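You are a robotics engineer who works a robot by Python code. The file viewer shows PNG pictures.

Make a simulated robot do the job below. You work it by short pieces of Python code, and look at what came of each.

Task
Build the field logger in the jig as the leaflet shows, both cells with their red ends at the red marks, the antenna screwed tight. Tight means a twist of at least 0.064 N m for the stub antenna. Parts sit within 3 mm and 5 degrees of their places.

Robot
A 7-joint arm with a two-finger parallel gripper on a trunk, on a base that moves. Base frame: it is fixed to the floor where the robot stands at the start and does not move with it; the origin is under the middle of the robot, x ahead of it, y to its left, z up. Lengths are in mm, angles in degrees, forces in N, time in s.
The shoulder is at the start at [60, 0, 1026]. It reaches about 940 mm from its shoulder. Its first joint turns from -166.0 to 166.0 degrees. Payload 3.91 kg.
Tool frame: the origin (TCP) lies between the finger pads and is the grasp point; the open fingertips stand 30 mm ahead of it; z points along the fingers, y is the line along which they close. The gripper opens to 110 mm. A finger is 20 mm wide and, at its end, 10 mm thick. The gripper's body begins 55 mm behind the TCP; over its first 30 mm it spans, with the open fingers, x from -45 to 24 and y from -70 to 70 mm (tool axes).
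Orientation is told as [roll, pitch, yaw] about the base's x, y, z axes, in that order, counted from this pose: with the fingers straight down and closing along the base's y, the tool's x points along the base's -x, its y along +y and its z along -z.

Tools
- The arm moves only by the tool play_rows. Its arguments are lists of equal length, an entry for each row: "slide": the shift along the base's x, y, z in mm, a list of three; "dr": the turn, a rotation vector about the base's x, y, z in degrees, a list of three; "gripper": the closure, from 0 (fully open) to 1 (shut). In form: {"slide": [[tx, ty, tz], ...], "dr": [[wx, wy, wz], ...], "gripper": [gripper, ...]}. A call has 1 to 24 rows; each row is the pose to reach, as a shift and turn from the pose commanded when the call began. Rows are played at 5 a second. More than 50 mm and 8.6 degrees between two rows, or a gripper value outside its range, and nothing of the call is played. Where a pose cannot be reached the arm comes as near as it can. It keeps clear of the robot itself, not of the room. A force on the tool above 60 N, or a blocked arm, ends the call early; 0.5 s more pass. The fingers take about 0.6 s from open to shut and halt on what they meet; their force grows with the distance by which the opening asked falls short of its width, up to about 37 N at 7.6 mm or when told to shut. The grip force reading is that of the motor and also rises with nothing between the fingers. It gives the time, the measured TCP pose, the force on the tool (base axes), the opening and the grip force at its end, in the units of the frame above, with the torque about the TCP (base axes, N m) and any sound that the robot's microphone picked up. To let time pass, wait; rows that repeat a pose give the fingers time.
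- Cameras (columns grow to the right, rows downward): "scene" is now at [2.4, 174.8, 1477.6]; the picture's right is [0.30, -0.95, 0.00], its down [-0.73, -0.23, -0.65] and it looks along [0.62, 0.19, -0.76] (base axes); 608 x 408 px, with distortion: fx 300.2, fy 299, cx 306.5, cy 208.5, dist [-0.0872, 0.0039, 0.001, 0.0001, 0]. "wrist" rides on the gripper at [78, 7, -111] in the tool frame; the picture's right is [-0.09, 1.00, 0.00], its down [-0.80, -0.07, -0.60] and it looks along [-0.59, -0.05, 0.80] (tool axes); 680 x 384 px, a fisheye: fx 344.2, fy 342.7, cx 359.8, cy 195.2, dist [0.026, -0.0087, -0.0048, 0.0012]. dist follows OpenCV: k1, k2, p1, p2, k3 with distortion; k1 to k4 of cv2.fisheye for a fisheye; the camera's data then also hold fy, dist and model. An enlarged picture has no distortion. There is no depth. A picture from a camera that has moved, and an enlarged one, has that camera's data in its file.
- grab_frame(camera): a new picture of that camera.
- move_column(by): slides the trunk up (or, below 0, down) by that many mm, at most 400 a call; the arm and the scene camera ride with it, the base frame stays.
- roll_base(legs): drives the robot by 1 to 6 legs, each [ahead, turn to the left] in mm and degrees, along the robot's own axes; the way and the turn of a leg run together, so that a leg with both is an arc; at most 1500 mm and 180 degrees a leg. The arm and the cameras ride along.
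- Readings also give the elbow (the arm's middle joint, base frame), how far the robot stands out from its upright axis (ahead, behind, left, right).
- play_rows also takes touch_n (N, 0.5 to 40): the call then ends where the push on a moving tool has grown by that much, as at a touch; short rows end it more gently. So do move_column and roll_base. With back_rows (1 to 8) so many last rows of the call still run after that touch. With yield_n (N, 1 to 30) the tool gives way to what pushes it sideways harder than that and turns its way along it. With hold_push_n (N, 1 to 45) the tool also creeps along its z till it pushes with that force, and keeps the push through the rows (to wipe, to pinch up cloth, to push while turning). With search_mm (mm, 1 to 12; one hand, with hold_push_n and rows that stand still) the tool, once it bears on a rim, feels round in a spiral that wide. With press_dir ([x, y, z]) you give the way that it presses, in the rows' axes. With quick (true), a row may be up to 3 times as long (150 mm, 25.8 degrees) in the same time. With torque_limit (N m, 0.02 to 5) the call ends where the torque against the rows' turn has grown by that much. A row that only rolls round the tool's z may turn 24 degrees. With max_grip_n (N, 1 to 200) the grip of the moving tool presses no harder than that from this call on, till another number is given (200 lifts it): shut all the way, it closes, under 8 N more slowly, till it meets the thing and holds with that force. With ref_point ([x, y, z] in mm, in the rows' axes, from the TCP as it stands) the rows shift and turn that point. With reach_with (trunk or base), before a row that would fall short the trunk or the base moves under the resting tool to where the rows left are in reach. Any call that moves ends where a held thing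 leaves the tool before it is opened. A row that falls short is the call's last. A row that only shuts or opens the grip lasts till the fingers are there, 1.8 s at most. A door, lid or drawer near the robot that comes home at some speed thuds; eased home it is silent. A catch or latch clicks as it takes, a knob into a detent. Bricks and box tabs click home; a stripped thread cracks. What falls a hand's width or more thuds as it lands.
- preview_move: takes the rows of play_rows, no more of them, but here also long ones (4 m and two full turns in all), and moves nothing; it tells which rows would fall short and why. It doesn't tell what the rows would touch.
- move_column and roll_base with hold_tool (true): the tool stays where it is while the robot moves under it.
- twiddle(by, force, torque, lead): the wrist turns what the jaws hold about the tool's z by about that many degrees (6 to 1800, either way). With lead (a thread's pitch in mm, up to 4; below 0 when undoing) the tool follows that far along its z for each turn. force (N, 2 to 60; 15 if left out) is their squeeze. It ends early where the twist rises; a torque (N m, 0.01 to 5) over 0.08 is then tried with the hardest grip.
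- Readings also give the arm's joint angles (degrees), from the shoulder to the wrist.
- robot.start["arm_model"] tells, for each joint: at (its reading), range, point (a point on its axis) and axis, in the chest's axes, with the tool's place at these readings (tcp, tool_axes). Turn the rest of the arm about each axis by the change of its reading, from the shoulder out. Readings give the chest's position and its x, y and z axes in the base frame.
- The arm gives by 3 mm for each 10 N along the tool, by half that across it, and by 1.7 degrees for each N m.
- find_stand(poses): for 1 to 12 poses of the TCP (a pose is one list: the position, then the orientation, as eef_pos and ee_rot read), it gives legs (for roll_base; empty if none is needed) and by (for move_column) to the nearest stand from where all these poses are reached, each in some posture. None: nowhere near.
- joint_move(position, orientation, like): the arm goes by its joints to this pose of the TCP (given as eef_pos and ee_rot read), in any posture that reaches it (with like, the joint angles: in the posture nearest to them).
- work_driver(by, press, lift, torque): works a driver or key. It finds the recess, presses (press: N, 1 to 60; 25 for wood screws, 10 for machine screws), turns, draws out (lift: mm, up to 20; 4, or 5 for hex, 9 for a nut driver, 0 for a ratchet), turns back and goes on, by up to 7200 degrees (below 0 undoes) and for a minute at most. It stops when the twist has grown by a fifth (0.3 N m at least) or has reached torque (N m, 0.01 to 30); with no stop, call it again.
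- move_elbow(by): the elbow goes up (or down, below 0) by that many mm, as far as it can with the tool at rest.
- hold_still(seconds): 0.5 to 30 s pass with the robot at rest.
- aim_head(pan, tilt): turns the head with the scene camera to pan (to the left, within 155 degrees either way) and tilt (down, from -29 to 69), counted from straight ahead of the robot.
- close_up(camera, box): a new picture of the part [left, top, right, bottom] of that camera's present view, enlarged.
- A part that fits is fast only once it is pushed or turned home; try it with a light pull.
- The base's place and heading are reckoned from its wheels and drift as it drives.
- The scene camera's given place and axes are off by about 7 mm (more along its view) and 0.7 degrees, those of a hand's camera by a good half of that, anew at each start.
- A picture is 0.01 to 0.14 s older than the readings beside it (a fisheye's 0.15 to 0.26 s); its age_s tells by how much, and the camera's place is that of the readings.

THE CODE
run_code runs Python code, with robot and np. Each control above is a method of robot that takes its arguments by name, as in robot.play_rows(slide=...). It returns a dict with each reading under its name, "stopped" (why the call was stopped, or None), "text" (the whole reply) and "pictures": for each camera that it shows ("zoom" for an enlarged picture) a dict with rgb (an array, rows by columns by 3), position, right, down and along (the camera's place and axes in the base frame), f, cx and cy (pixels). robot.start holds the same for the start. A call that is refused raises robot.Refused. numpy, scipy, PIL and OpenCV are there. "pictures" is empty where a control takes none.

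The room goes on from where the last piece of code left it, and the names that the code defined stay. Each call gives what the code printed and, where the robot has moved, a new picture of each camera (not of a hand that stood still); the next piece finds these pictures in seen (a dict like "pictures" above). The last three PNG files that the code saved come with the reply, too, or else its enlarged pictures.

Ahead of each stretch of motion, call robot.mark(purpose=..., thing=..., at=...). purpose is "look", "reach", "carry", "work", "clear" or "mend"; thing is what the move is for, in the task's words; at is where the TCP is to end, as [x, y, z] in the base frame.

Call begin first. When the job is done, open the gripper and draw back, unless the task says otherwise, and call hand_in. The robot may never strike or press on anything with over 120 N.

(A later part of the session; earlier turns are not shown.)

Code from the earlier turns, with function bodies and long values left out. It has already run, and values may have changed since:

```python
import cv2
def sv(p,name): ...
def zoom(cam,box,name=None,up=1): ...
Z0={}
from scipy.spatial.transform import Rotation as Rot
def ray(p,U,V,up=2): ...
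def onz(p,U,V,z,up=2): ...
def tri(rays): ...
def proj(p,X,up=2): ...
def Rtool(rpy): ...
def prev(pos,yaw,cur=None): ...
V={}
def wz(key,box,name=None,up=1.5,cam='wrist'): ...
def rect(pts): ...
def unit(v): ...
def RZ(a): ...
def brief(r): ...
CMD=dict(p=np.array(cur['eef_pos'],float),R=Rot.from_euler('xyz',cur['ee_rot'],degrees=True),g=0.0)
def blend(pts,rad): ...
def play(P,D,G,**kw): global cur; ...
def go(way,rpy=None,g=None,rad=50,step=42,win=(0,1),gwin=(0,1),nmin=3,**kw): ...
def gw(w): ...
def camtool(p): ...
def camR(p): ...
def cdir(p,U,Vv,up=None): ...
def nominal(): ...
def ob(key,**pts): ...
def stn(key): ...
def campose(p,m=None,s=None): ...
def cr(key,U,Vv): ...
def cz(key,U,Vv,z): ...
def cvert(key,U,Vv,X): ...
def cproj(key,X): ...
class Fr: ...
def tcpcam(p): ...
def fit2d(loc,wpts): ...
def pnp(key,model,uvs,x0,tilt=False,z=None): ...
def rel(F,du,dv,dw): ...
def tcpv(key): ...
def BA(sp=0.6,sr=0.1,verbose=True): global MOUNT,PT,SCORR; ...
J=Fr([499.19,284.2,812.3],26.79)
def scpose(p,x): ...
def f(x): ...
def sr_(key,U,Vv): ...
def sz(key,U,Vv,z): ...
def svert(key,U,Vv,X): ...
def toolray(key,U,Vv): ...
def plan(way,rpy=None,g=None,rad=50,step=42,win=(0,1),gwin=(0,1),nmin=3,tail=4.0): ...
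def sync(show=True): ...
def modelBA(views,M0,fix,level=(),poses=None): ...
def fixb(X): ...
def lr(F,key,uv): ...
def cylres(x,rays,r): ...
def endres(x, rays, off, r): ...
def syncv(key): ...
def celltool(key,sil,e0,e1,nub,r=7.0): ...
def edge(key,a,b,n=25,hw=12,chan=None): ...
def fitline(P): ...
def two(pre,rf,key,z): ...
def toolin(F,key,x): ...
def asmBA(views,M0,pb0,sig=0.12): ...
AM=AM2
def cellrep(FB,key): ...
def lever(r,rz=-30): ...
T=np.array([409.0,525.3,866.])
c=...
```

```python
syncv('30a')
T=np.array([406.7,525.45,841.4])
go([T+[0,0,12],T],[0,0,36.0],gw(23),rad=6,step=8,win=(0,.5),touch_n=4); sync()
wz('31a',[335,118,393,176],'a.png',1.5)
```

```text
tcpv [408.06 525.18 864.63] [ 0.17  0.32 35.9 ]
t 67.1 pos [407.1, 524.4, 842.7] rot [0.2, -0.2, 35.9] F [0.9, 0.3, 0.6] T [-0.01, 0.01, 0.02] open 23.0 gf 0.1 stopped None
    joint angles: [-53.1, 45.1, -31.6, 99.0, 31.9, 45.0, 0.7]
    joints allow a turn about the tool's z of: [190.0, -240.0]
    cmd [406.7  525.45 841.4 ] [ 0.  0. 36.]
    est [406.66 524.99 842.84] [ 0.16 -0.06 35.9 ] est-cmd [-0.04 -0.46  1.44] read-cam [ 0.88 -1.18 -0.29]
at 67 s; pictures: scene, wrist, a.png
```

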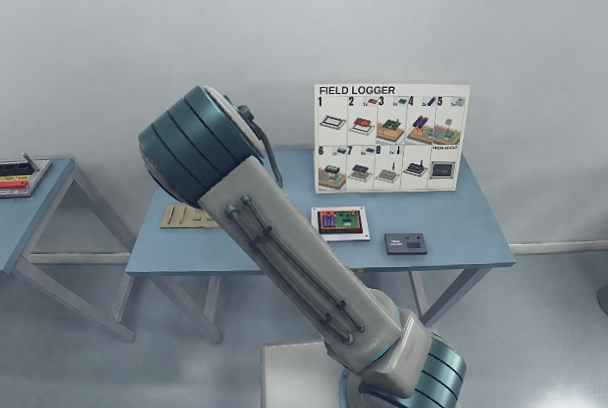

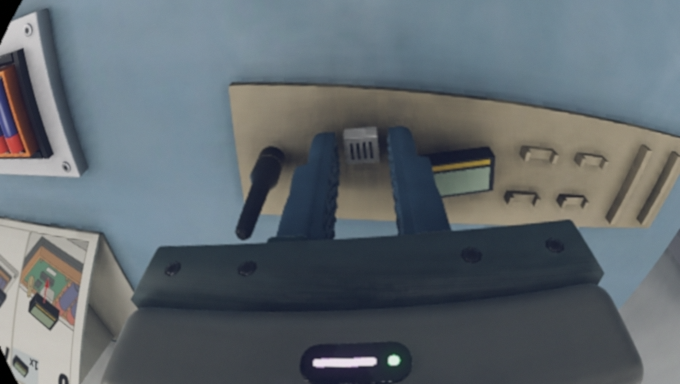

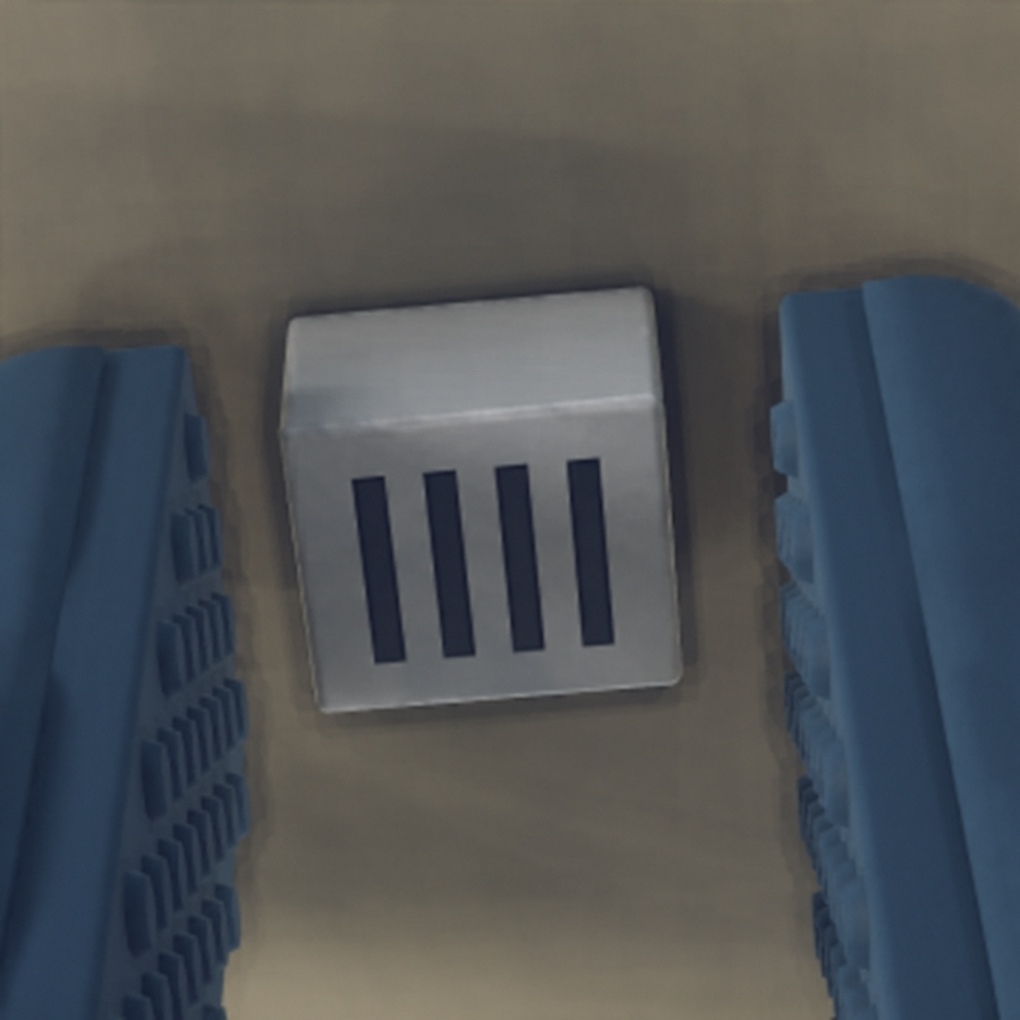

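```python
d=np.array([0,0,-1.5])+Fr([0,0,0],36).M@np.array([0.5,0,0])
play([d,d,d,d],np.zeros((4,3)),[gw(23),gw(23),1,1],max_grip_n=22); sync()
wz('32a',[335,118,393,176],'a.png',1.5)
```

```text
t 68.5 pos [406.5, 525.1, 841.2] rot [0.2, -0.1, 35.9] F [0.2, -0.1, 0.2] T [0.02, -0.02, -0.01] open 15.2 gf 21.3 stopped None
    mean force: [0.13, -0.06, 0.11]
    joint angles: [-53.0, 45.2, -31.5, 99.1, 32.0, 44.8, 0.6]
    joints allow a turn about the tool's z of: [190.0, -240.0]
    cmd [406.96 524.58 841.34] [ 0.16 -0.06 35.9 ]
    est [406.32 524.47 841.34] [ 0.15 -0.05 35.9 ] est-cmd [-0.64 -0.12 -0.  ] read-cam [ 0.36  1.26 -0.28]
at 69 s; pictures: scene, wrist, a.png
```

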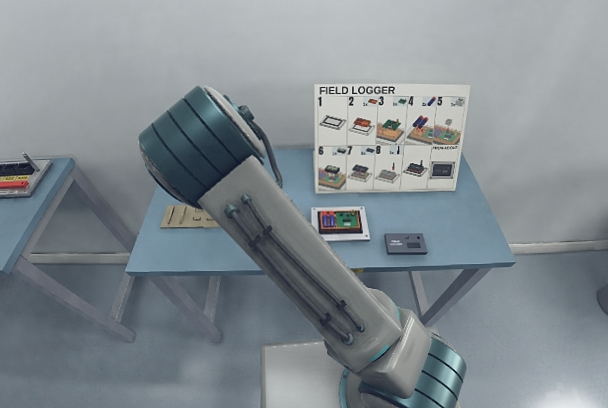

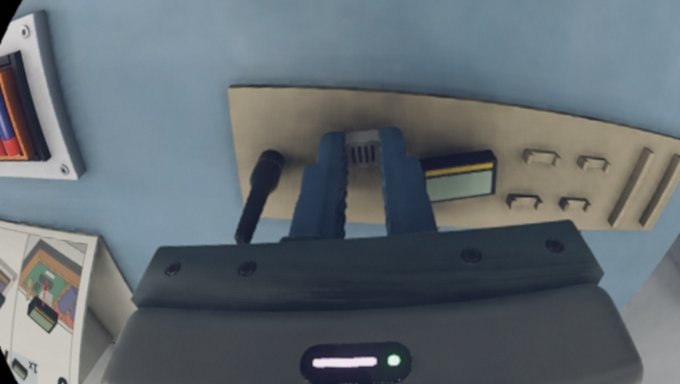

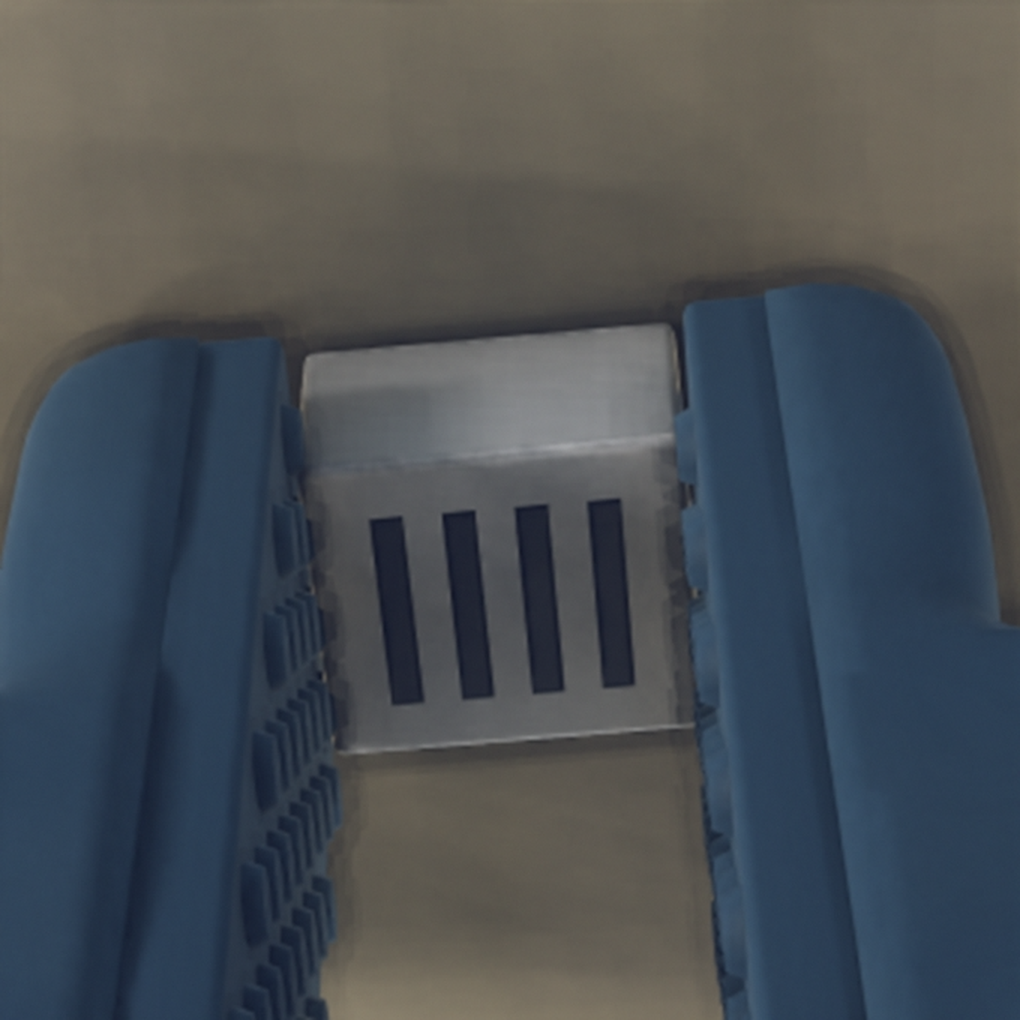

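```python
def toolz(key,uv,z):
    o,d=toolray(key,*uv); return o+d*(z-o[2])/d[2]
q=np.array([toolz('32a',u,24.3) for u in [(635,686),(392,705),(370,520),(621,498)]]); print(q,q.mean(0),q[0]-q[1],q[3]-q[2],q[3]-q[0])
SEN=q.mean(0)+[0.05,0,0]
BJ=Fr([500.3,284.4,812.4],26.85)
T=BJ.w(5.67+SEN[1],15.3+SEN[0],0); T[2]=867.5; print(T)
robot.mark(purpose='carry',thing='sensor',at=[T[0],T[1],859])
c=CMD['p']
go([[c[0],c[1],935],[T[0],T[1],935],T],[0,0,26.85],rad=36,step=42,win=(.25,.85)); sync()
wz('33a',[255,40,465,195],'a.png',2)
```

```text
[[-5.17  5.18 24.3 ]
 [-5.16 -5.19 24.3 ]
 [ 3.78 -5.16 24.3 ]
 [ 3.84  5.21 24.3 ]] [-0.68  0.01 24.3 ] [-0.02 10.37  0.  ] [ 0.06 10.37  0.  ] [9.02 0.02 0.  ]
[515.96 285.96 867.5 ]
t 71.4 pos [514.9, 286.8, 865.9] rot [-0.4, -0.2, 26.9] F [0.5, 0.5, -0.2] T [0.02, 0.02, -0.01] open 15.2 gf 21.6 stopped None
    joint angles: [-31.5, 32.7, -36.6, 119.8, 31.6, 37.1, -22.9]
    joints allow a turn about the tool's z of: [230.0, -230.0]
    cmd [515.96 285.96 867.5 ] [ 0.    0.   26.85]
    est [515.27 286.77 865.58] [-0.38 -0.11 26.93] est-cmd [-0.69  0.81 -1.92] read-cam [-0.74  0.07  0.63]
at 71 s; pictures: scene, wrist, a.png
```

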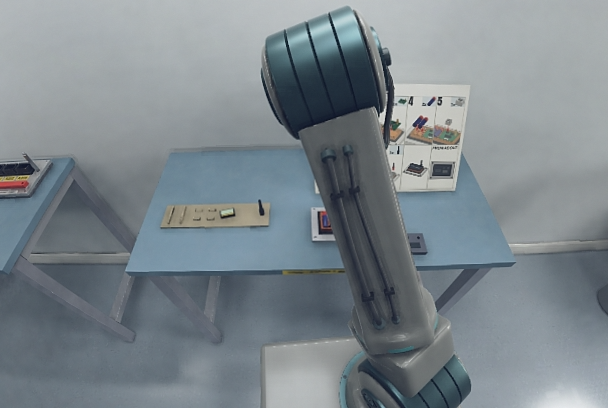

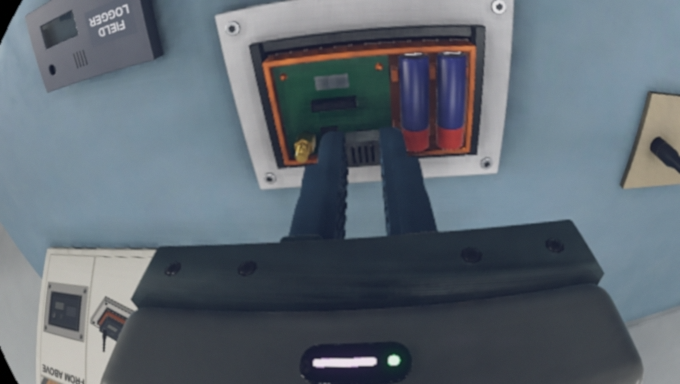

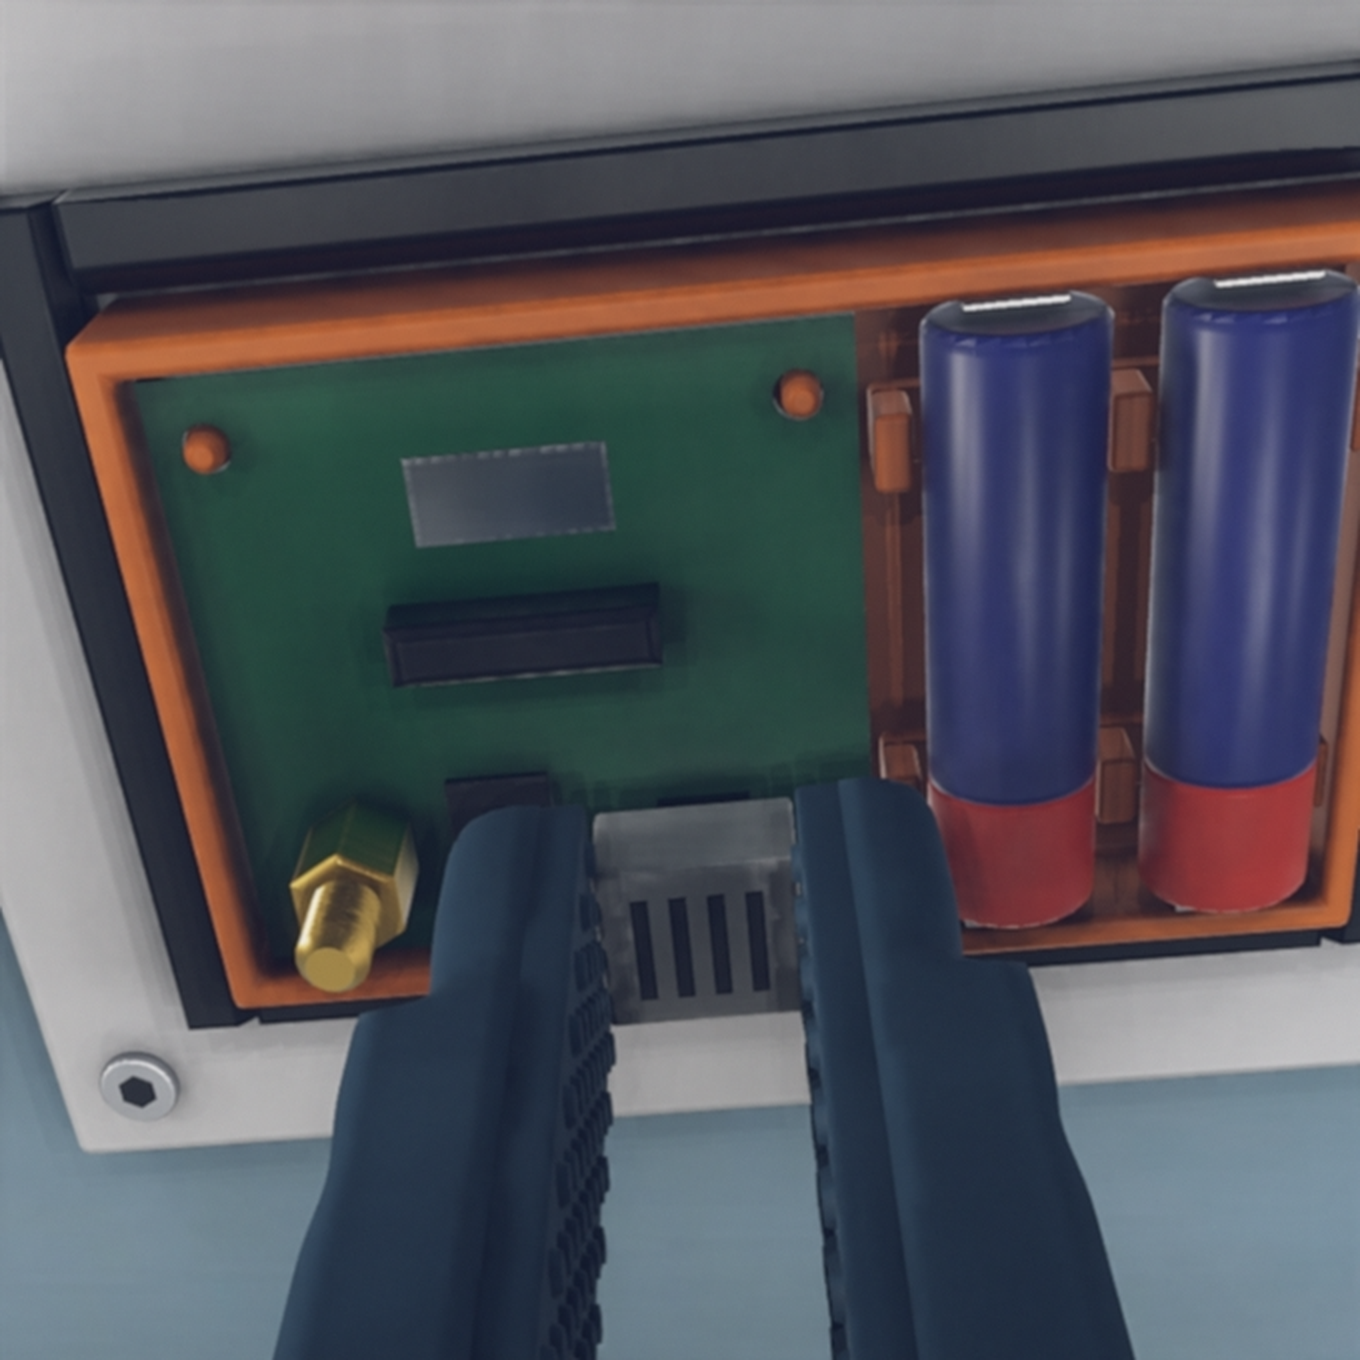

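```python
lp=[onz(Z0['lid'],*a,818) for a in [(141,240),(926,149),(1095,539),(272,637)]]; c=rect(lp); LF=Fr(c,25.3)
print('slots',np.mean([LF.loc(onz(Z0['lid'],*a,818)) for a in [(560,248),(645,239),(668,307),(585,317)]],0))
wq=np.array([LF.loc(onz(Z0['lid'],*a,818)) for a in [(622,383),(897,349),(946,462),(668,497)]]); print('window',wq,wq.mean(0))
print('hole',LF.loc(onz(Z0['lid'],854,250,818)))
for n,x in dict(h2NRb=(-9,12.6,0),h2NLb=(-17,12.6,0),h1NRb=(11,-6.4,0),h1NLb=(-11,-6.4,0)).items(): AM['P'+n]=Fr([18.71,0.16,11.69],90.07).w(*(np.array(x)*45.72/46*1.008))
print({n:AM[n] for n in ['Ph2NR','Ph2FL','Ph1NR','Ph1FL','PsmaT','Ph2NRb']})
uv33=dict(bNR=(64,350),bFR=(237,1009),bFL=(1345,924),pegL=(798,398),pegR=(204,454),PlNR=(401,460),PlNL=(605,442),PlFL=(615,528),PlFR=(417,548),PsmaT=(331,970),PhexN=(339,855),Ph1FL=(662,663),Ph1FR=(392,688),Ph1NLb=(659,583),Ph1NRb=(389,605),Ph2NRb=(659,800),Ph2NLb=(748,793),cNR=(1017,303),cNL=(1270,279))
FB=pnp('33a',AM,uv33,[499,284,812,27])
print('sensor bottom',toolin(FB,'33a',[SEN[0],SEN[1],34.9]),'top',toolin(FB,'33a',SEN),tcpv('33a')[1].as_euler('xyz',degrees=True)-[0,0,FB.yaw])
print(np.mean([toolz('33a',u,24.3) for u in [(770,989),(642,1000),(630,902),(763,891)]],0))
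```

```text
centre [501.58  94.17 818.  ] L 100.47 W 57.75 yaw(long) 25.29 yaw(short) 24.97 sides [100.38  57.89 100.57  57.6 ]
slots [ 5.79 15.4   0.  ]
window [[  1.71   0.26   0.  ]
 [ 36.34   0.5    0.  ]
 [ 36.46 -16.05   0.  ]
 [  1.89 -16.3    0.  ]] [19.1 -7.9  0. ]
hole [36.22 15.37  0.  ]
{'Ph2NR': array([ 9.7 , 12.74, 16.48]), 'Ph2FL': array([ 1.7 , 17.68, 16.48]), 'Ph1NR': array([29.71, -6.22, 16.48]), 'Ph1FL': array([ 7.72, -1.3 , 16.48]), 'PsmaT': array([35.72, 15.47, 31.77]), 'Ph2NRb': array([ 9.68, 12.77, 11.69])}
pnp 33a [499.52 285.33 808.64  26.85] res [0.06 0.19 0.18 0.11 0.12 0.09 0.1  0.13 0.1  0.14 0.03 0.14 0.09 0.09 0.06 0.15 0.21 0.06 0.06]
sensor bottom [ 6.24 15.66 21.73] top [ 6.17 15.65 32.33] [-0.36 -0.03  0.11]
[-0.66  0.03 24.3 ]
at 71 s; pictures: none, as the robot has not moved
```

```python
p=wz('33b',[255,40,465,195],'a.png',2); print(p['age_s'],V['33a']['age_s'],p['position'],V['33a']['position'])
g0=cv2.cvtColor(V['33a']['rgb'],cv2.COLOR_RGB2GRAY).astype(np.float32); g1=cv2.cvtColor(p['rgb'],cv2.COLOR_RGB2GRAY).astype(np.float32)
print(cv2.phaseCorrelate(g0[100:350,20:350],g1[100:350,20:350]),cv2.phaseCorrelate(g0[100:350,400:680],g1[100:350,400:680]))
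```

```text
0.215 0.215 [442.4 256.3 976. ] [442.4 256.3 976. ]
((0.003994225570153276, 0.0073524215143976335), 0.991777756245931) ((0.0028626745133806253, -0.007187046986885548), 0.9755774273342557)
at 71 s; pictures: a.png
```

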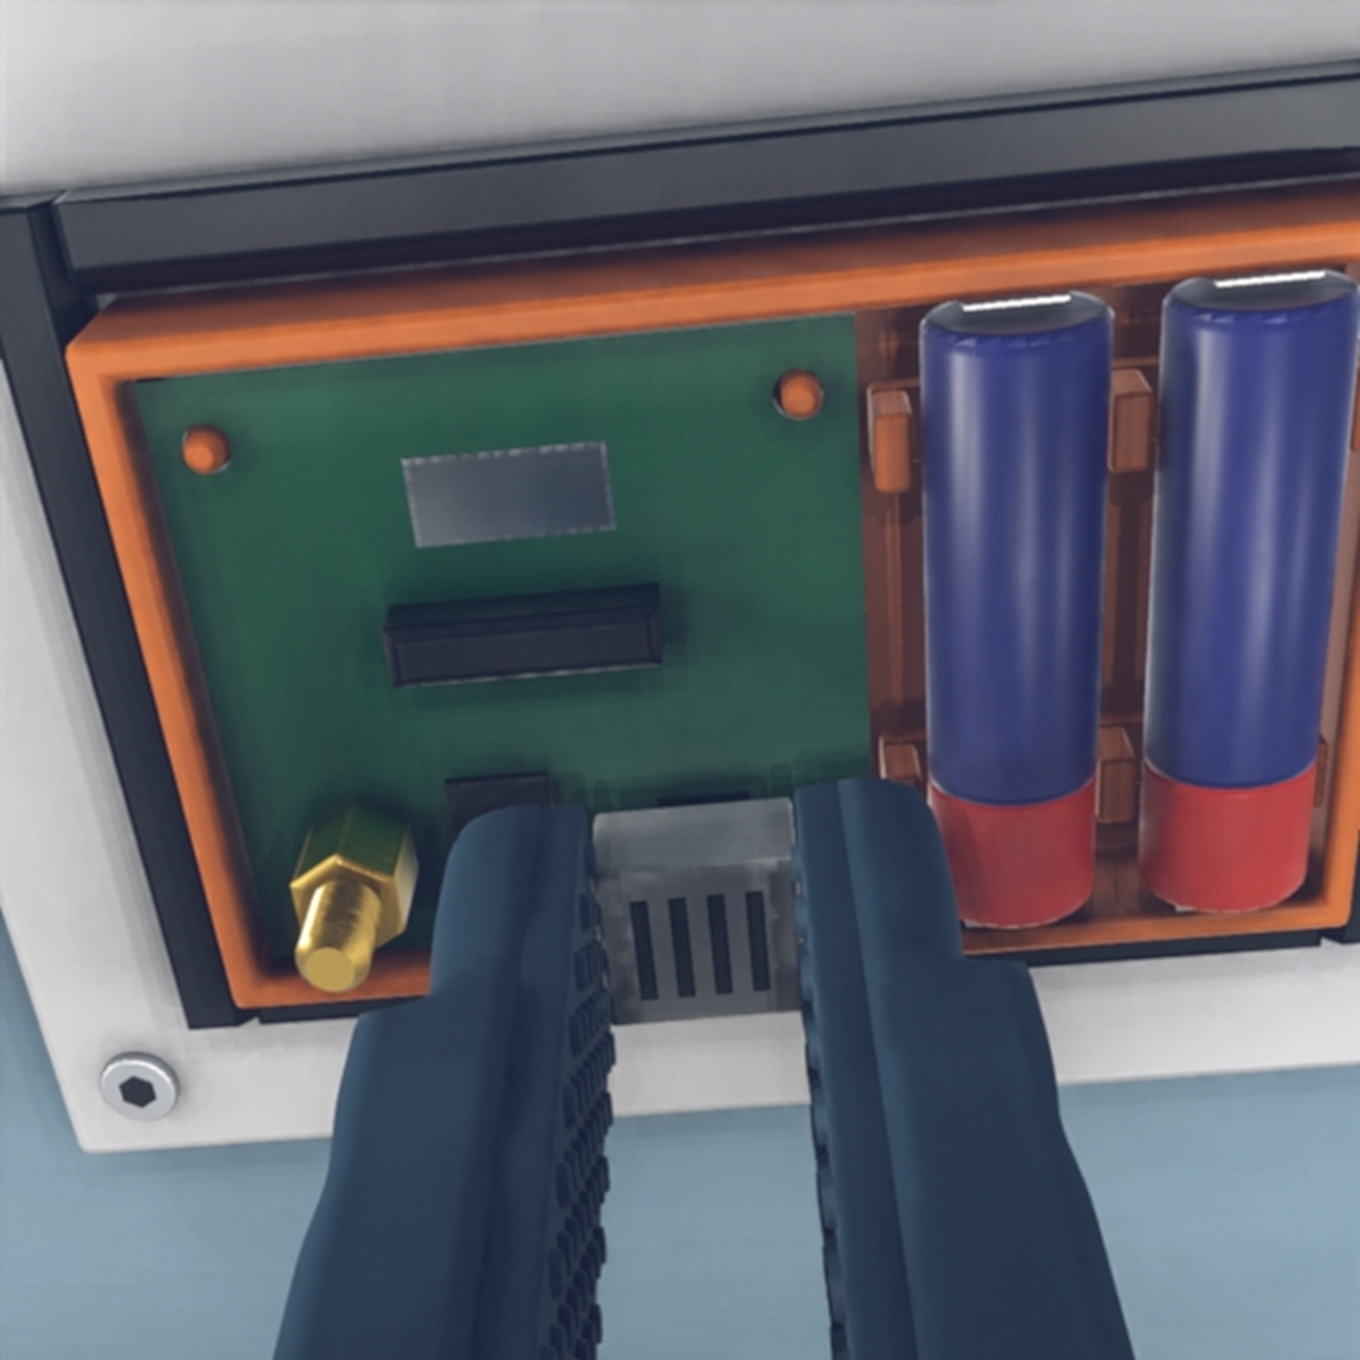

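```python
d=rel(J,-0.5,-0.45,0)
play([d+[0,0,-.3]]*3,[[.3,0,-.1]]*3,[1]*3); sync()
wz('34a',[255,40,465,195],'a.png',2)
```

```text
t 72.1 pos [515.0, 286.6, 866.0] rot [0.2, -0.2, 26.9] F [1.0, -0.8, 0.2] T [0.0, 0.0, -0.02] open 15.2 gf 21.5 stopped None
    mean force: [-0.01, -0.13, 0.15]
    joint angles: [-30.9, 32.6, -36.2, 119.9, 32.0, 37.1, -23.5]
    joints allow a turn about the tool's z of: [230.0, -230.0]
    cmd [514.64 287.01 865.28] [-0.11 -0.25 26.83]
    est [515.44 286.82 866.41] [ 0.15 -0.11 26.97] est-cmd [ 0.8  -0.19  1.12] read-cam [-0.88 -0.44 -0.82]
at 72 s; pictures: scene, wrist, a.png
```

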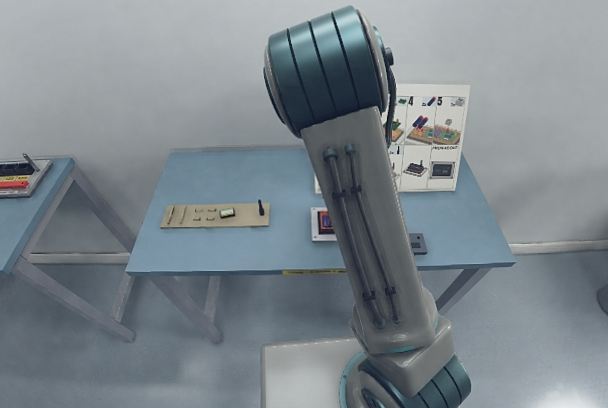

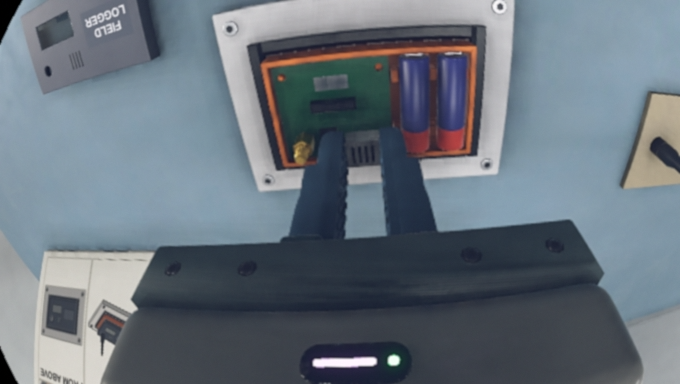

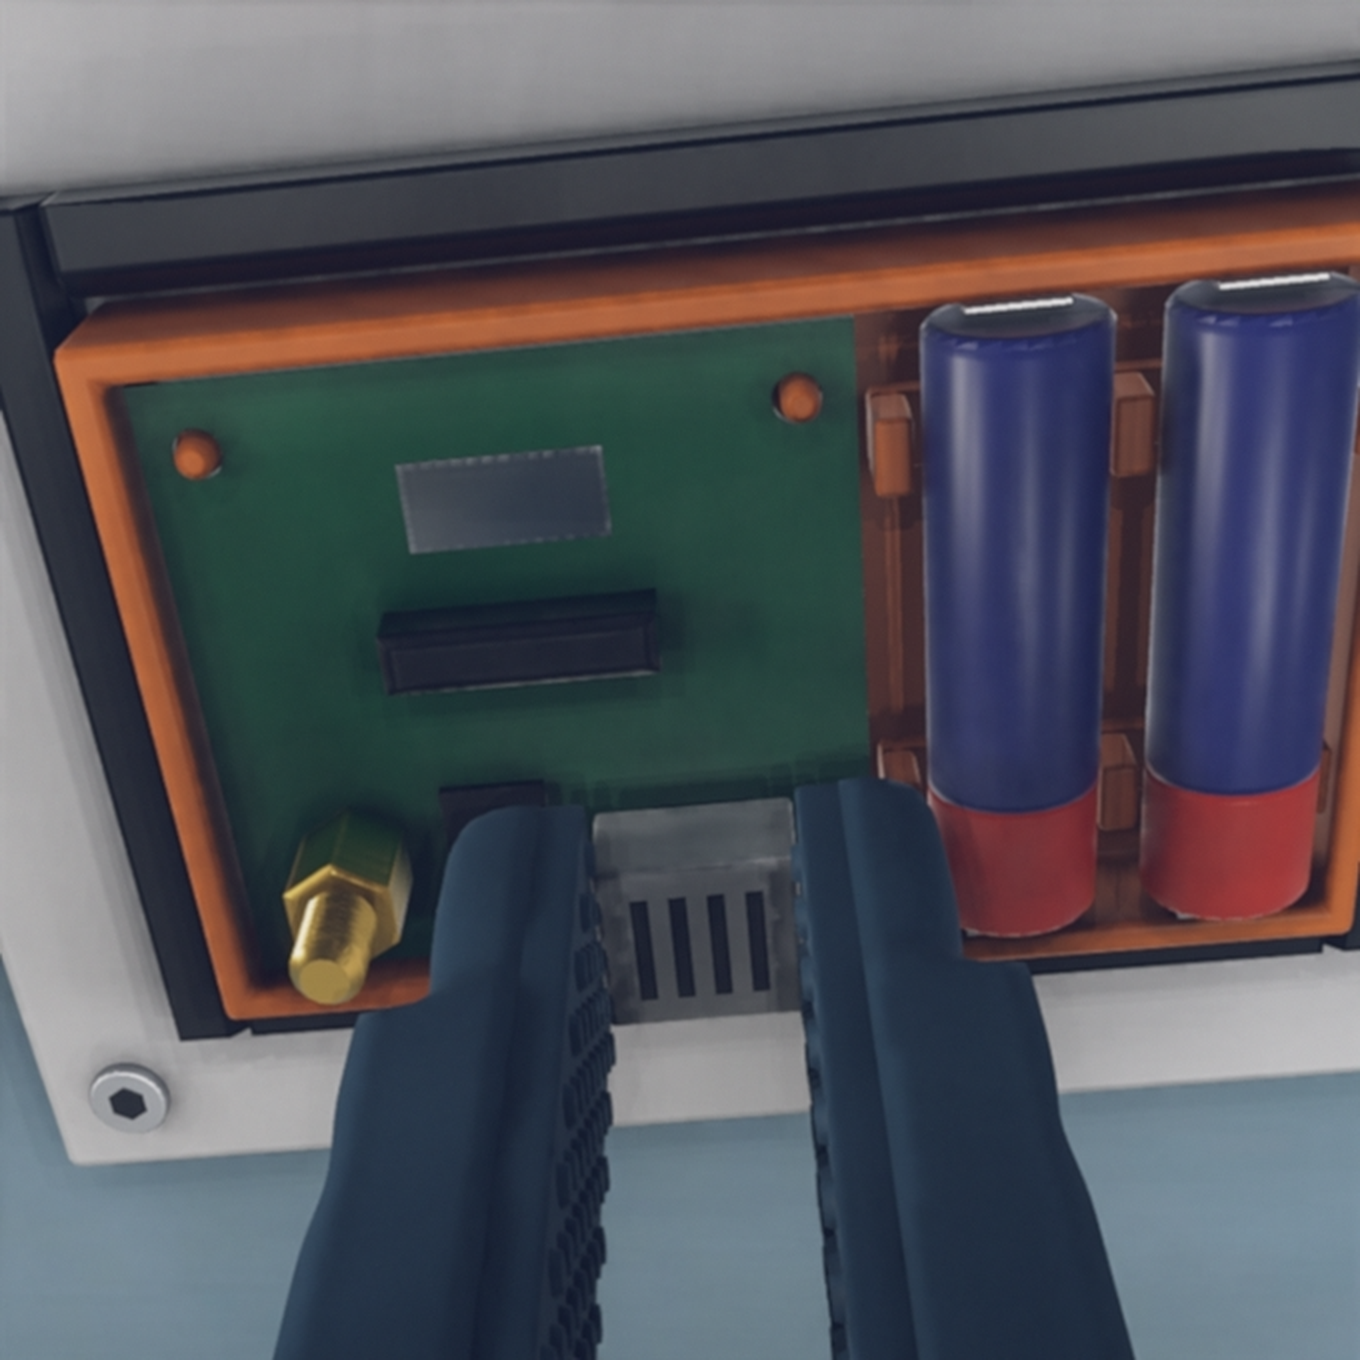

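```python
def track(k0,uv,k1):
    g0=cv2.cvtColor(V[k0]['rgb'],cv2.COLOR_RGB2GRAY); g1=cv2.cvtColor(V[k1]['rgb'],cv2.COLOR_RGB2GRAY); up=V[k0]['up']
    g1=np.clip(g1.astype(float)*g0.mean()/g1.mean(),0,255).astype(np.uint8)
    p0=((np.array(list(uv.values()),float)+.5)/up-.5).astype(np.float32)
    p1,s,e=cv2.calcOpticalFlowPyrLK(g0,g1,p0,None,winSize=(19,19),maxLevel=3)
    return {n:tuple((q+.5)*up-.5) for n,q,ok in zip(uv,p1,s.ravel()) if ok}
uv34=track('33a',{n:u for n,u in uv33.items() if 'h2' not in n},'34a'); print({n:np.round(u).tolist() for n,u in uv34.items()})
FB=pnp('34a',AM,uv34,[499,284,812,27])
SEN[0]=-0.8
print('sensor bottom',toolin(FB,'34a',[SEN[0],SEN[1],35.2]),tcpv('34a')[1].as_euler('xyz',degrees=True)-[0,0,FB.yaw])
```

```text
{'bNR': [52.0, 355.0], 'bFR': [229.0, 1020.0], 'bFL': [1348.0, 931.0], 'pegL': [797.0, 402.0], 'pegR': [195.0, 460.0], 'PlNR': [395.0, 466.0], 'PlNL': [601.0, 445.0], 'PlFL': [611.0, 532.0], 'PlFR': [411.0, 554.0], 'PsmaT': [325.0, 982.0], 'PhexN': [333.0, 865.0], 'Ph1FL': [659.0, 669.0], 'Ph1FR': [387.0, 696.0], 'Ph1NLb': [656.0, 590.0], 'Ph1NRb': [382.0, 611.0], 'cNR': [1017.0, 306.0], 'cNL': [1281.0, 280.0]}
pnp 34a [499.32 285.62 812.49  26.88] res [0.06 0.15 0.28 0.1  0.16 0.1  0.04 0.21 0.07 0.15 0.04 0.25 0.11 0.14 0.09 0.12 0.45]
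sensor bottom [ 6.14 16.22 19.13] [ 0.11 -0.02  0.17]
at 72 s; pictures: none, as the robot has not moved
```

```python
d=rel(J,-0.45,-1.0,0)
P_=[d+[0,0,-z] for z in (0.3,1.5,3,4.5,6,7.5,9,10.5)]
r=play(P_,[[0,0,-.1]]*8,[1]*8,touch_n=3); sync()
wz('35a',[255,40,465,195],'a.png',2)
uv35=track('34a',uv34,'35a'); uv35.pop('cNL')
FB=pnp('35a',AM,uv35,[499,284,812,27])
print('sensor bottom',toolin(FB,'35a',[SEN[0],SEN[1],35.2]),tcpv('35a')[1].as_euler('xyz',degrees=True)-[0,0,FB.yaw])
```

```text
t 73.7 pos [514.2, 285.8, 863.6] rot [0.0, -0.1, 26.9] F [0.4, -0.3, -1.1] T [0.02, 0.02, 0.03] open 15.2 gf 21.7 stopped stopped in row 5: the force on the tool changed by as much as was asked; the commanded pose now lies on the row's line, as far along as the tool got
    joint angles: [-30.7, 32.8, -35.9, 120.1, 32.2, 36.7, -23.7]
    joints allow a turn about the tool's z of: [230.0, -230.0]
    stopped in row 5: the force on the tool changed by as much as was asked; the commanded pose now lies on the row's line, as far along as the tool got
    cmd [514.2 285.8 863.6] [ 0.  -0.1 26.9]
    est [514.2  285.98 863.9 ] [ 0.   -0.09 26.95] est-cmd [-0.    0.18  0.3 ] read-cam [ 0.01 -0.36 -0.61]
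pnp 35a [498.74 284.79 812.69  26.78] res [0.25 0.39 0.19 0.11 0.28 0.17 0.1  0.48 0.17 0.33 0.12 0.16 0.12 0.15 0.19 0.25]
sensor bottom [ 5.73 15.26 16.32] [ 0.01 -0.08  0.21]
at 74 s; pictures: scene, wrist, a.png
```

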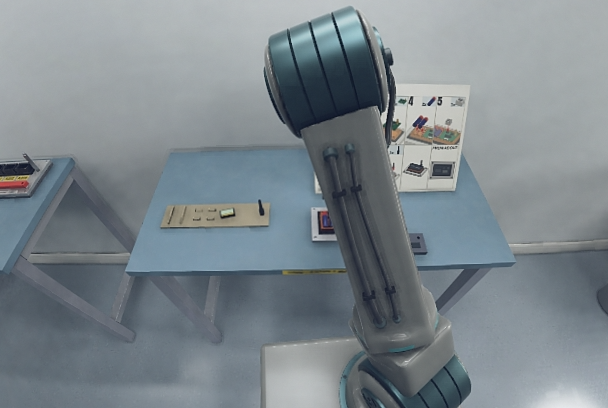

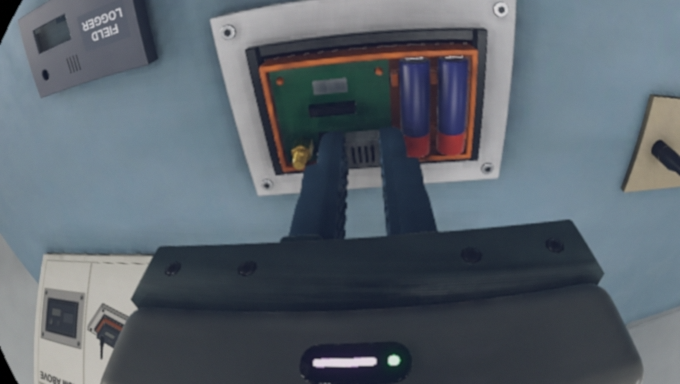

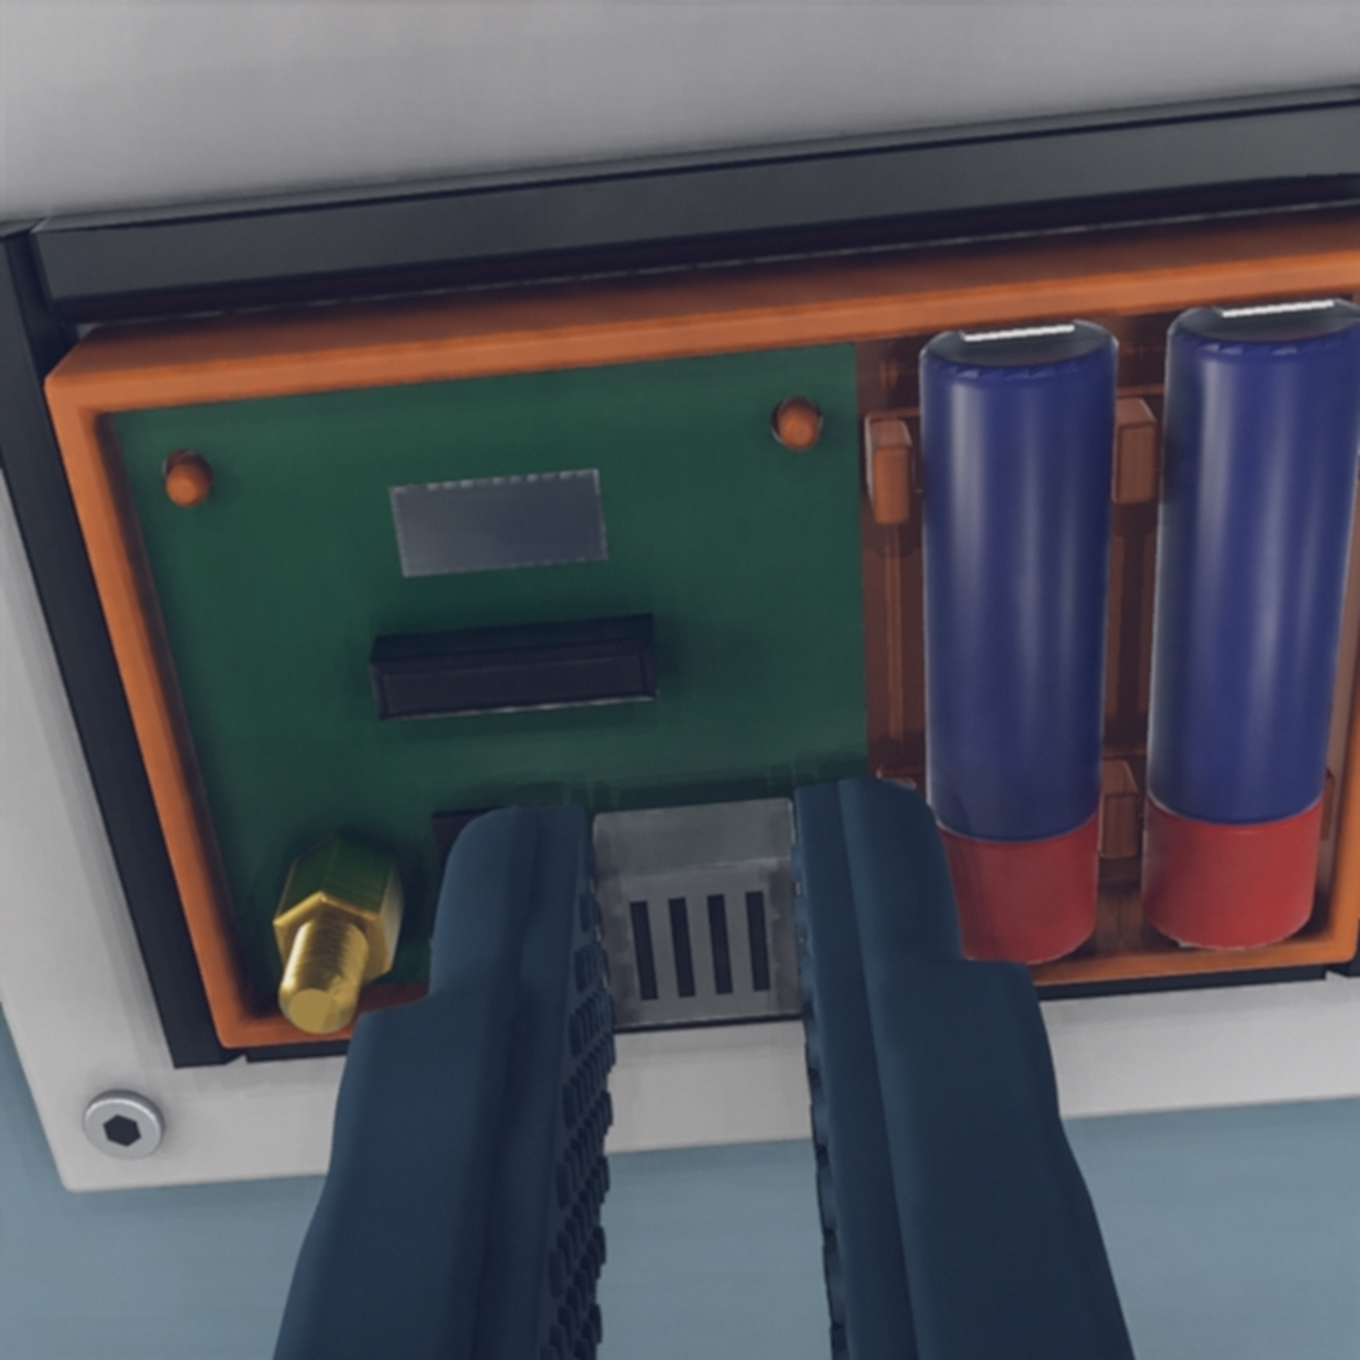

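```python
robot.mark(purpose='work',thing='sensor, pushed onto its header',at=[514,286,859])
r=play(np.zeros((6,3)),np.zeros((6,3)),[1]*6,hold_push_n=12); lever(r,-35); sync()
wz('36a',[255,40,465,195],'a.png',2)
```

```text
t 75.0 pos [514.7, 285.1, 857.7] rot [0.0, -0.2, 26.9] F [-1.3, -0.9, 12.5] T [-0.04, 0.02, 0.0] open 15.2 gf 21.8 stopped None
    mean force: [-0.97, -0.32, 5.94]
    joint angles: [-30.0, 33.4, -35.1, 120.2, 32.9, 35.9, -24.2]
    joints allow a turn about the tool's z of: [230.0, -230.0]
    heard: snap
    cmd [514.7 285.1 857.7] [-0.  -0.2 26.9]
contact at (u,v) from TCP [1.53 1.51 0.  ] F [ 0.22 -1.57 12.5 ]
    est [514.88 285.3  858.4 ] [ 0.03 -0.18 26.86] est-cmd [0.18 0.2  0.7 ] read-cam [-0.36 -0.41 -1.4 ]
at 75 s; pictures: scene, wrist, a.png
```

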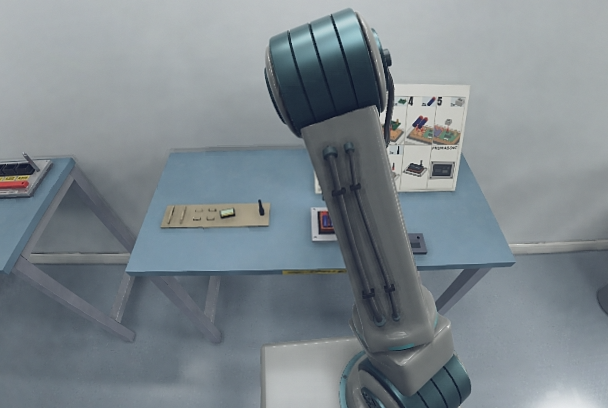

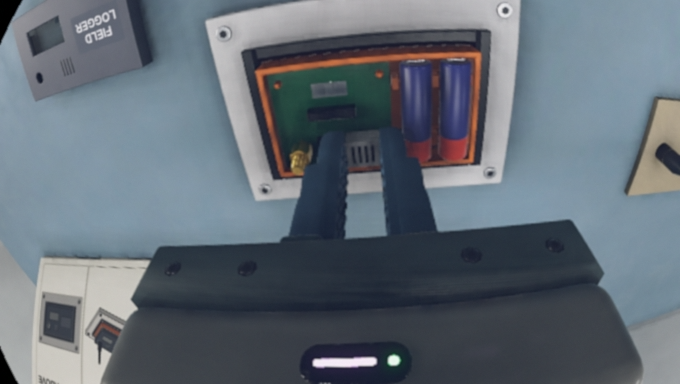

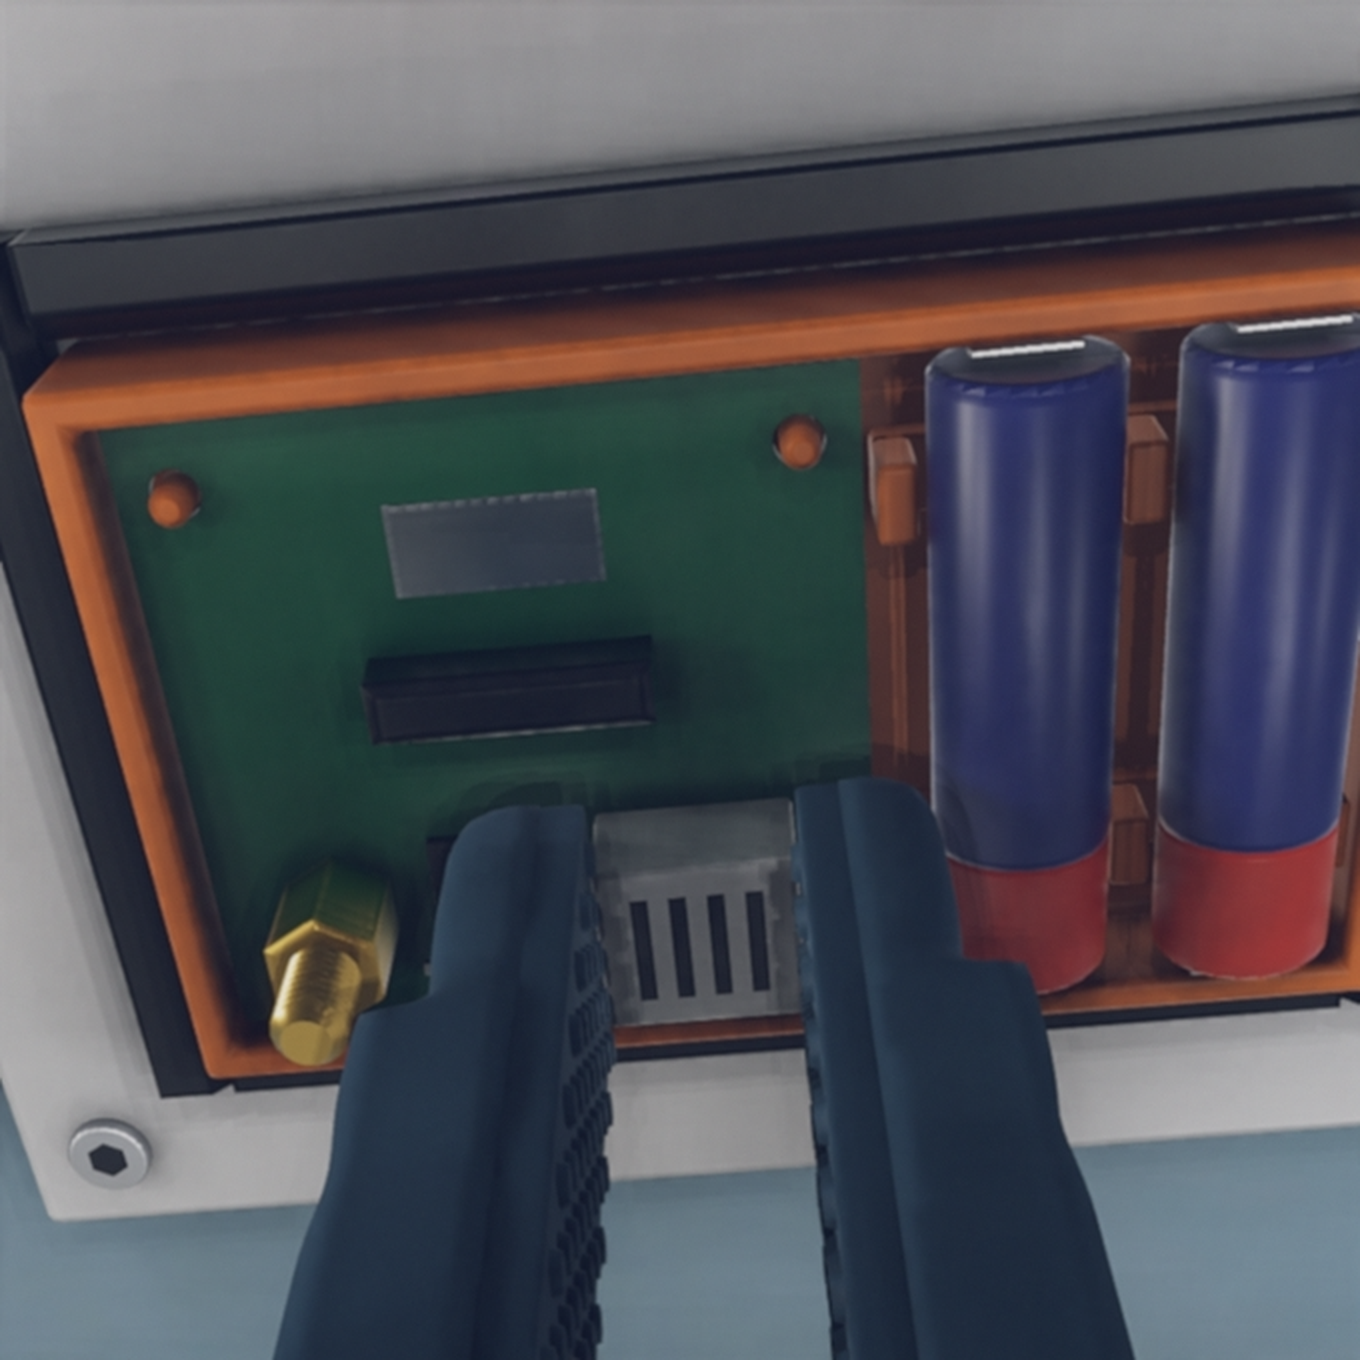

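```python
def plan(way,rpy=None,g=None,rad=50,step=42,win=(0,1),gwin=(0,1),nmin=3,tail=4.0):
    pts=blend([CMD['p']]+list(way),rad)
    s=np.r_[0,np.cumsum(np.linalg.norm(np.diff(pts,axis=0),axis=1))]; L=max(s[-1],1e-6)
    rv=np.zeros(3) if rpy is None else (Rot.from_euler('xyz',rpy,degrees=True)*CMD['R'].inv()).as_rotvec(degrees=True)
    g=CMD['g'] if g is None else g
    for n in range(nmin,200):
        k=n-np.arange(n)
        dec=np.interp(k,[1,2,3,4,5,6],[0.003,0.025,0.12,0.35,0.7,1]) if step>15 else np.interp(k,[1,2,3],[0.1,0.6,1])
        v=np.minimum(np.minimum(1,(np.arange(n)+1)/2.5),dec); u=np.cumsum(v)/v.sum()
        P=np.array([np.interp(u*L,s,pts[:,k]) for k in range(3)]).T-CMD['p']
        w=np.clip((u-win[0])/(win[1]-win[0]),0,1); D=w[:,None]*rv
        if np.linalg.norm(np.diff(np.r_[[np.zeros(3)],P],axis=0),axis=1).max()<=step and np.linalg.norm(np.diff(np.r_[[np.zeros(3)],D],axis=0),axis=1).max()<=8.3: break
    G=CMD['g']+(g-CMD['g'])*np.clip((u-gwin[0])/(gwin[1]-gwin[0]),0,1)
    return P,D,np.clip(G,0,1)
robot.mark(purpose='clear',thing='sensor',at=[514,286,859])
play([[0,0,4.3],[0,0,4.3]],np.zeros((2,3)),[1,gw(20)]); sync()
T=np.array([395.9,574.9,862.])
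robot.mark(purpose='reach',thing='display',at=[396,575,841])
c=CMD['p']
go([[c[0],c[1],925],[T[0],T[1],925],T],[0,0,40.4],gw(48),rad=36,step=42,win=(.15,.85),gwin=(.15,.5)); sync()
wz('37a',[310,85,420,175],'a.png',1.5)
```

```text
t 75.8 pos [515.0, 285.1, 857.8] rot [-0.2, -0.2, 26.9] F [0.0, -0.5, 0.8] T [-0.02, -0.03, 0.02] open 21.8 gf 0.0 stopped None
    joint angles: [-30.3, 33.4, -35.3, 120.2, 32.6, 35.9, -23.8]
    joints allow a turn about the tool's z of: [230.0, -230.0]
    cmd [514.88 285.3  862.7 ] [ 0.03 -0.18 26.86]
    est [515.15 285.52 858.81] [-0.17 -0.18 26.9 ] est-cmd [ 0.27  0.22 -3.89] read-cam [-0.29 -0.84 -2.02]
t 79.5 pos [394.7, 576.0, 860.5] rot [0.1, 0.1, 40.1] F [-0.2, 0.6, 0.2] T [-0.01, -0.01, -0.02] open 47.9 gf 0.0 stopped None
    joint angles: [-53.4, 47.3, -29.5, 89.3, 28.0, 50.9, 4.5]
    joints allow a turn about the tool's z of: [190.0, -240.0]
    cmd [395.9 574.9 862. ] [ 0.   0.  40.4]
    est [394.59 575.14 860.73] [ 0.13  0.17 40.03] est-cmd [-1.31  0.24 -1.27] read-cam [ 0.22  1.72 -0.46]
at 80 s; pictures: scene, wrist, a.png
```

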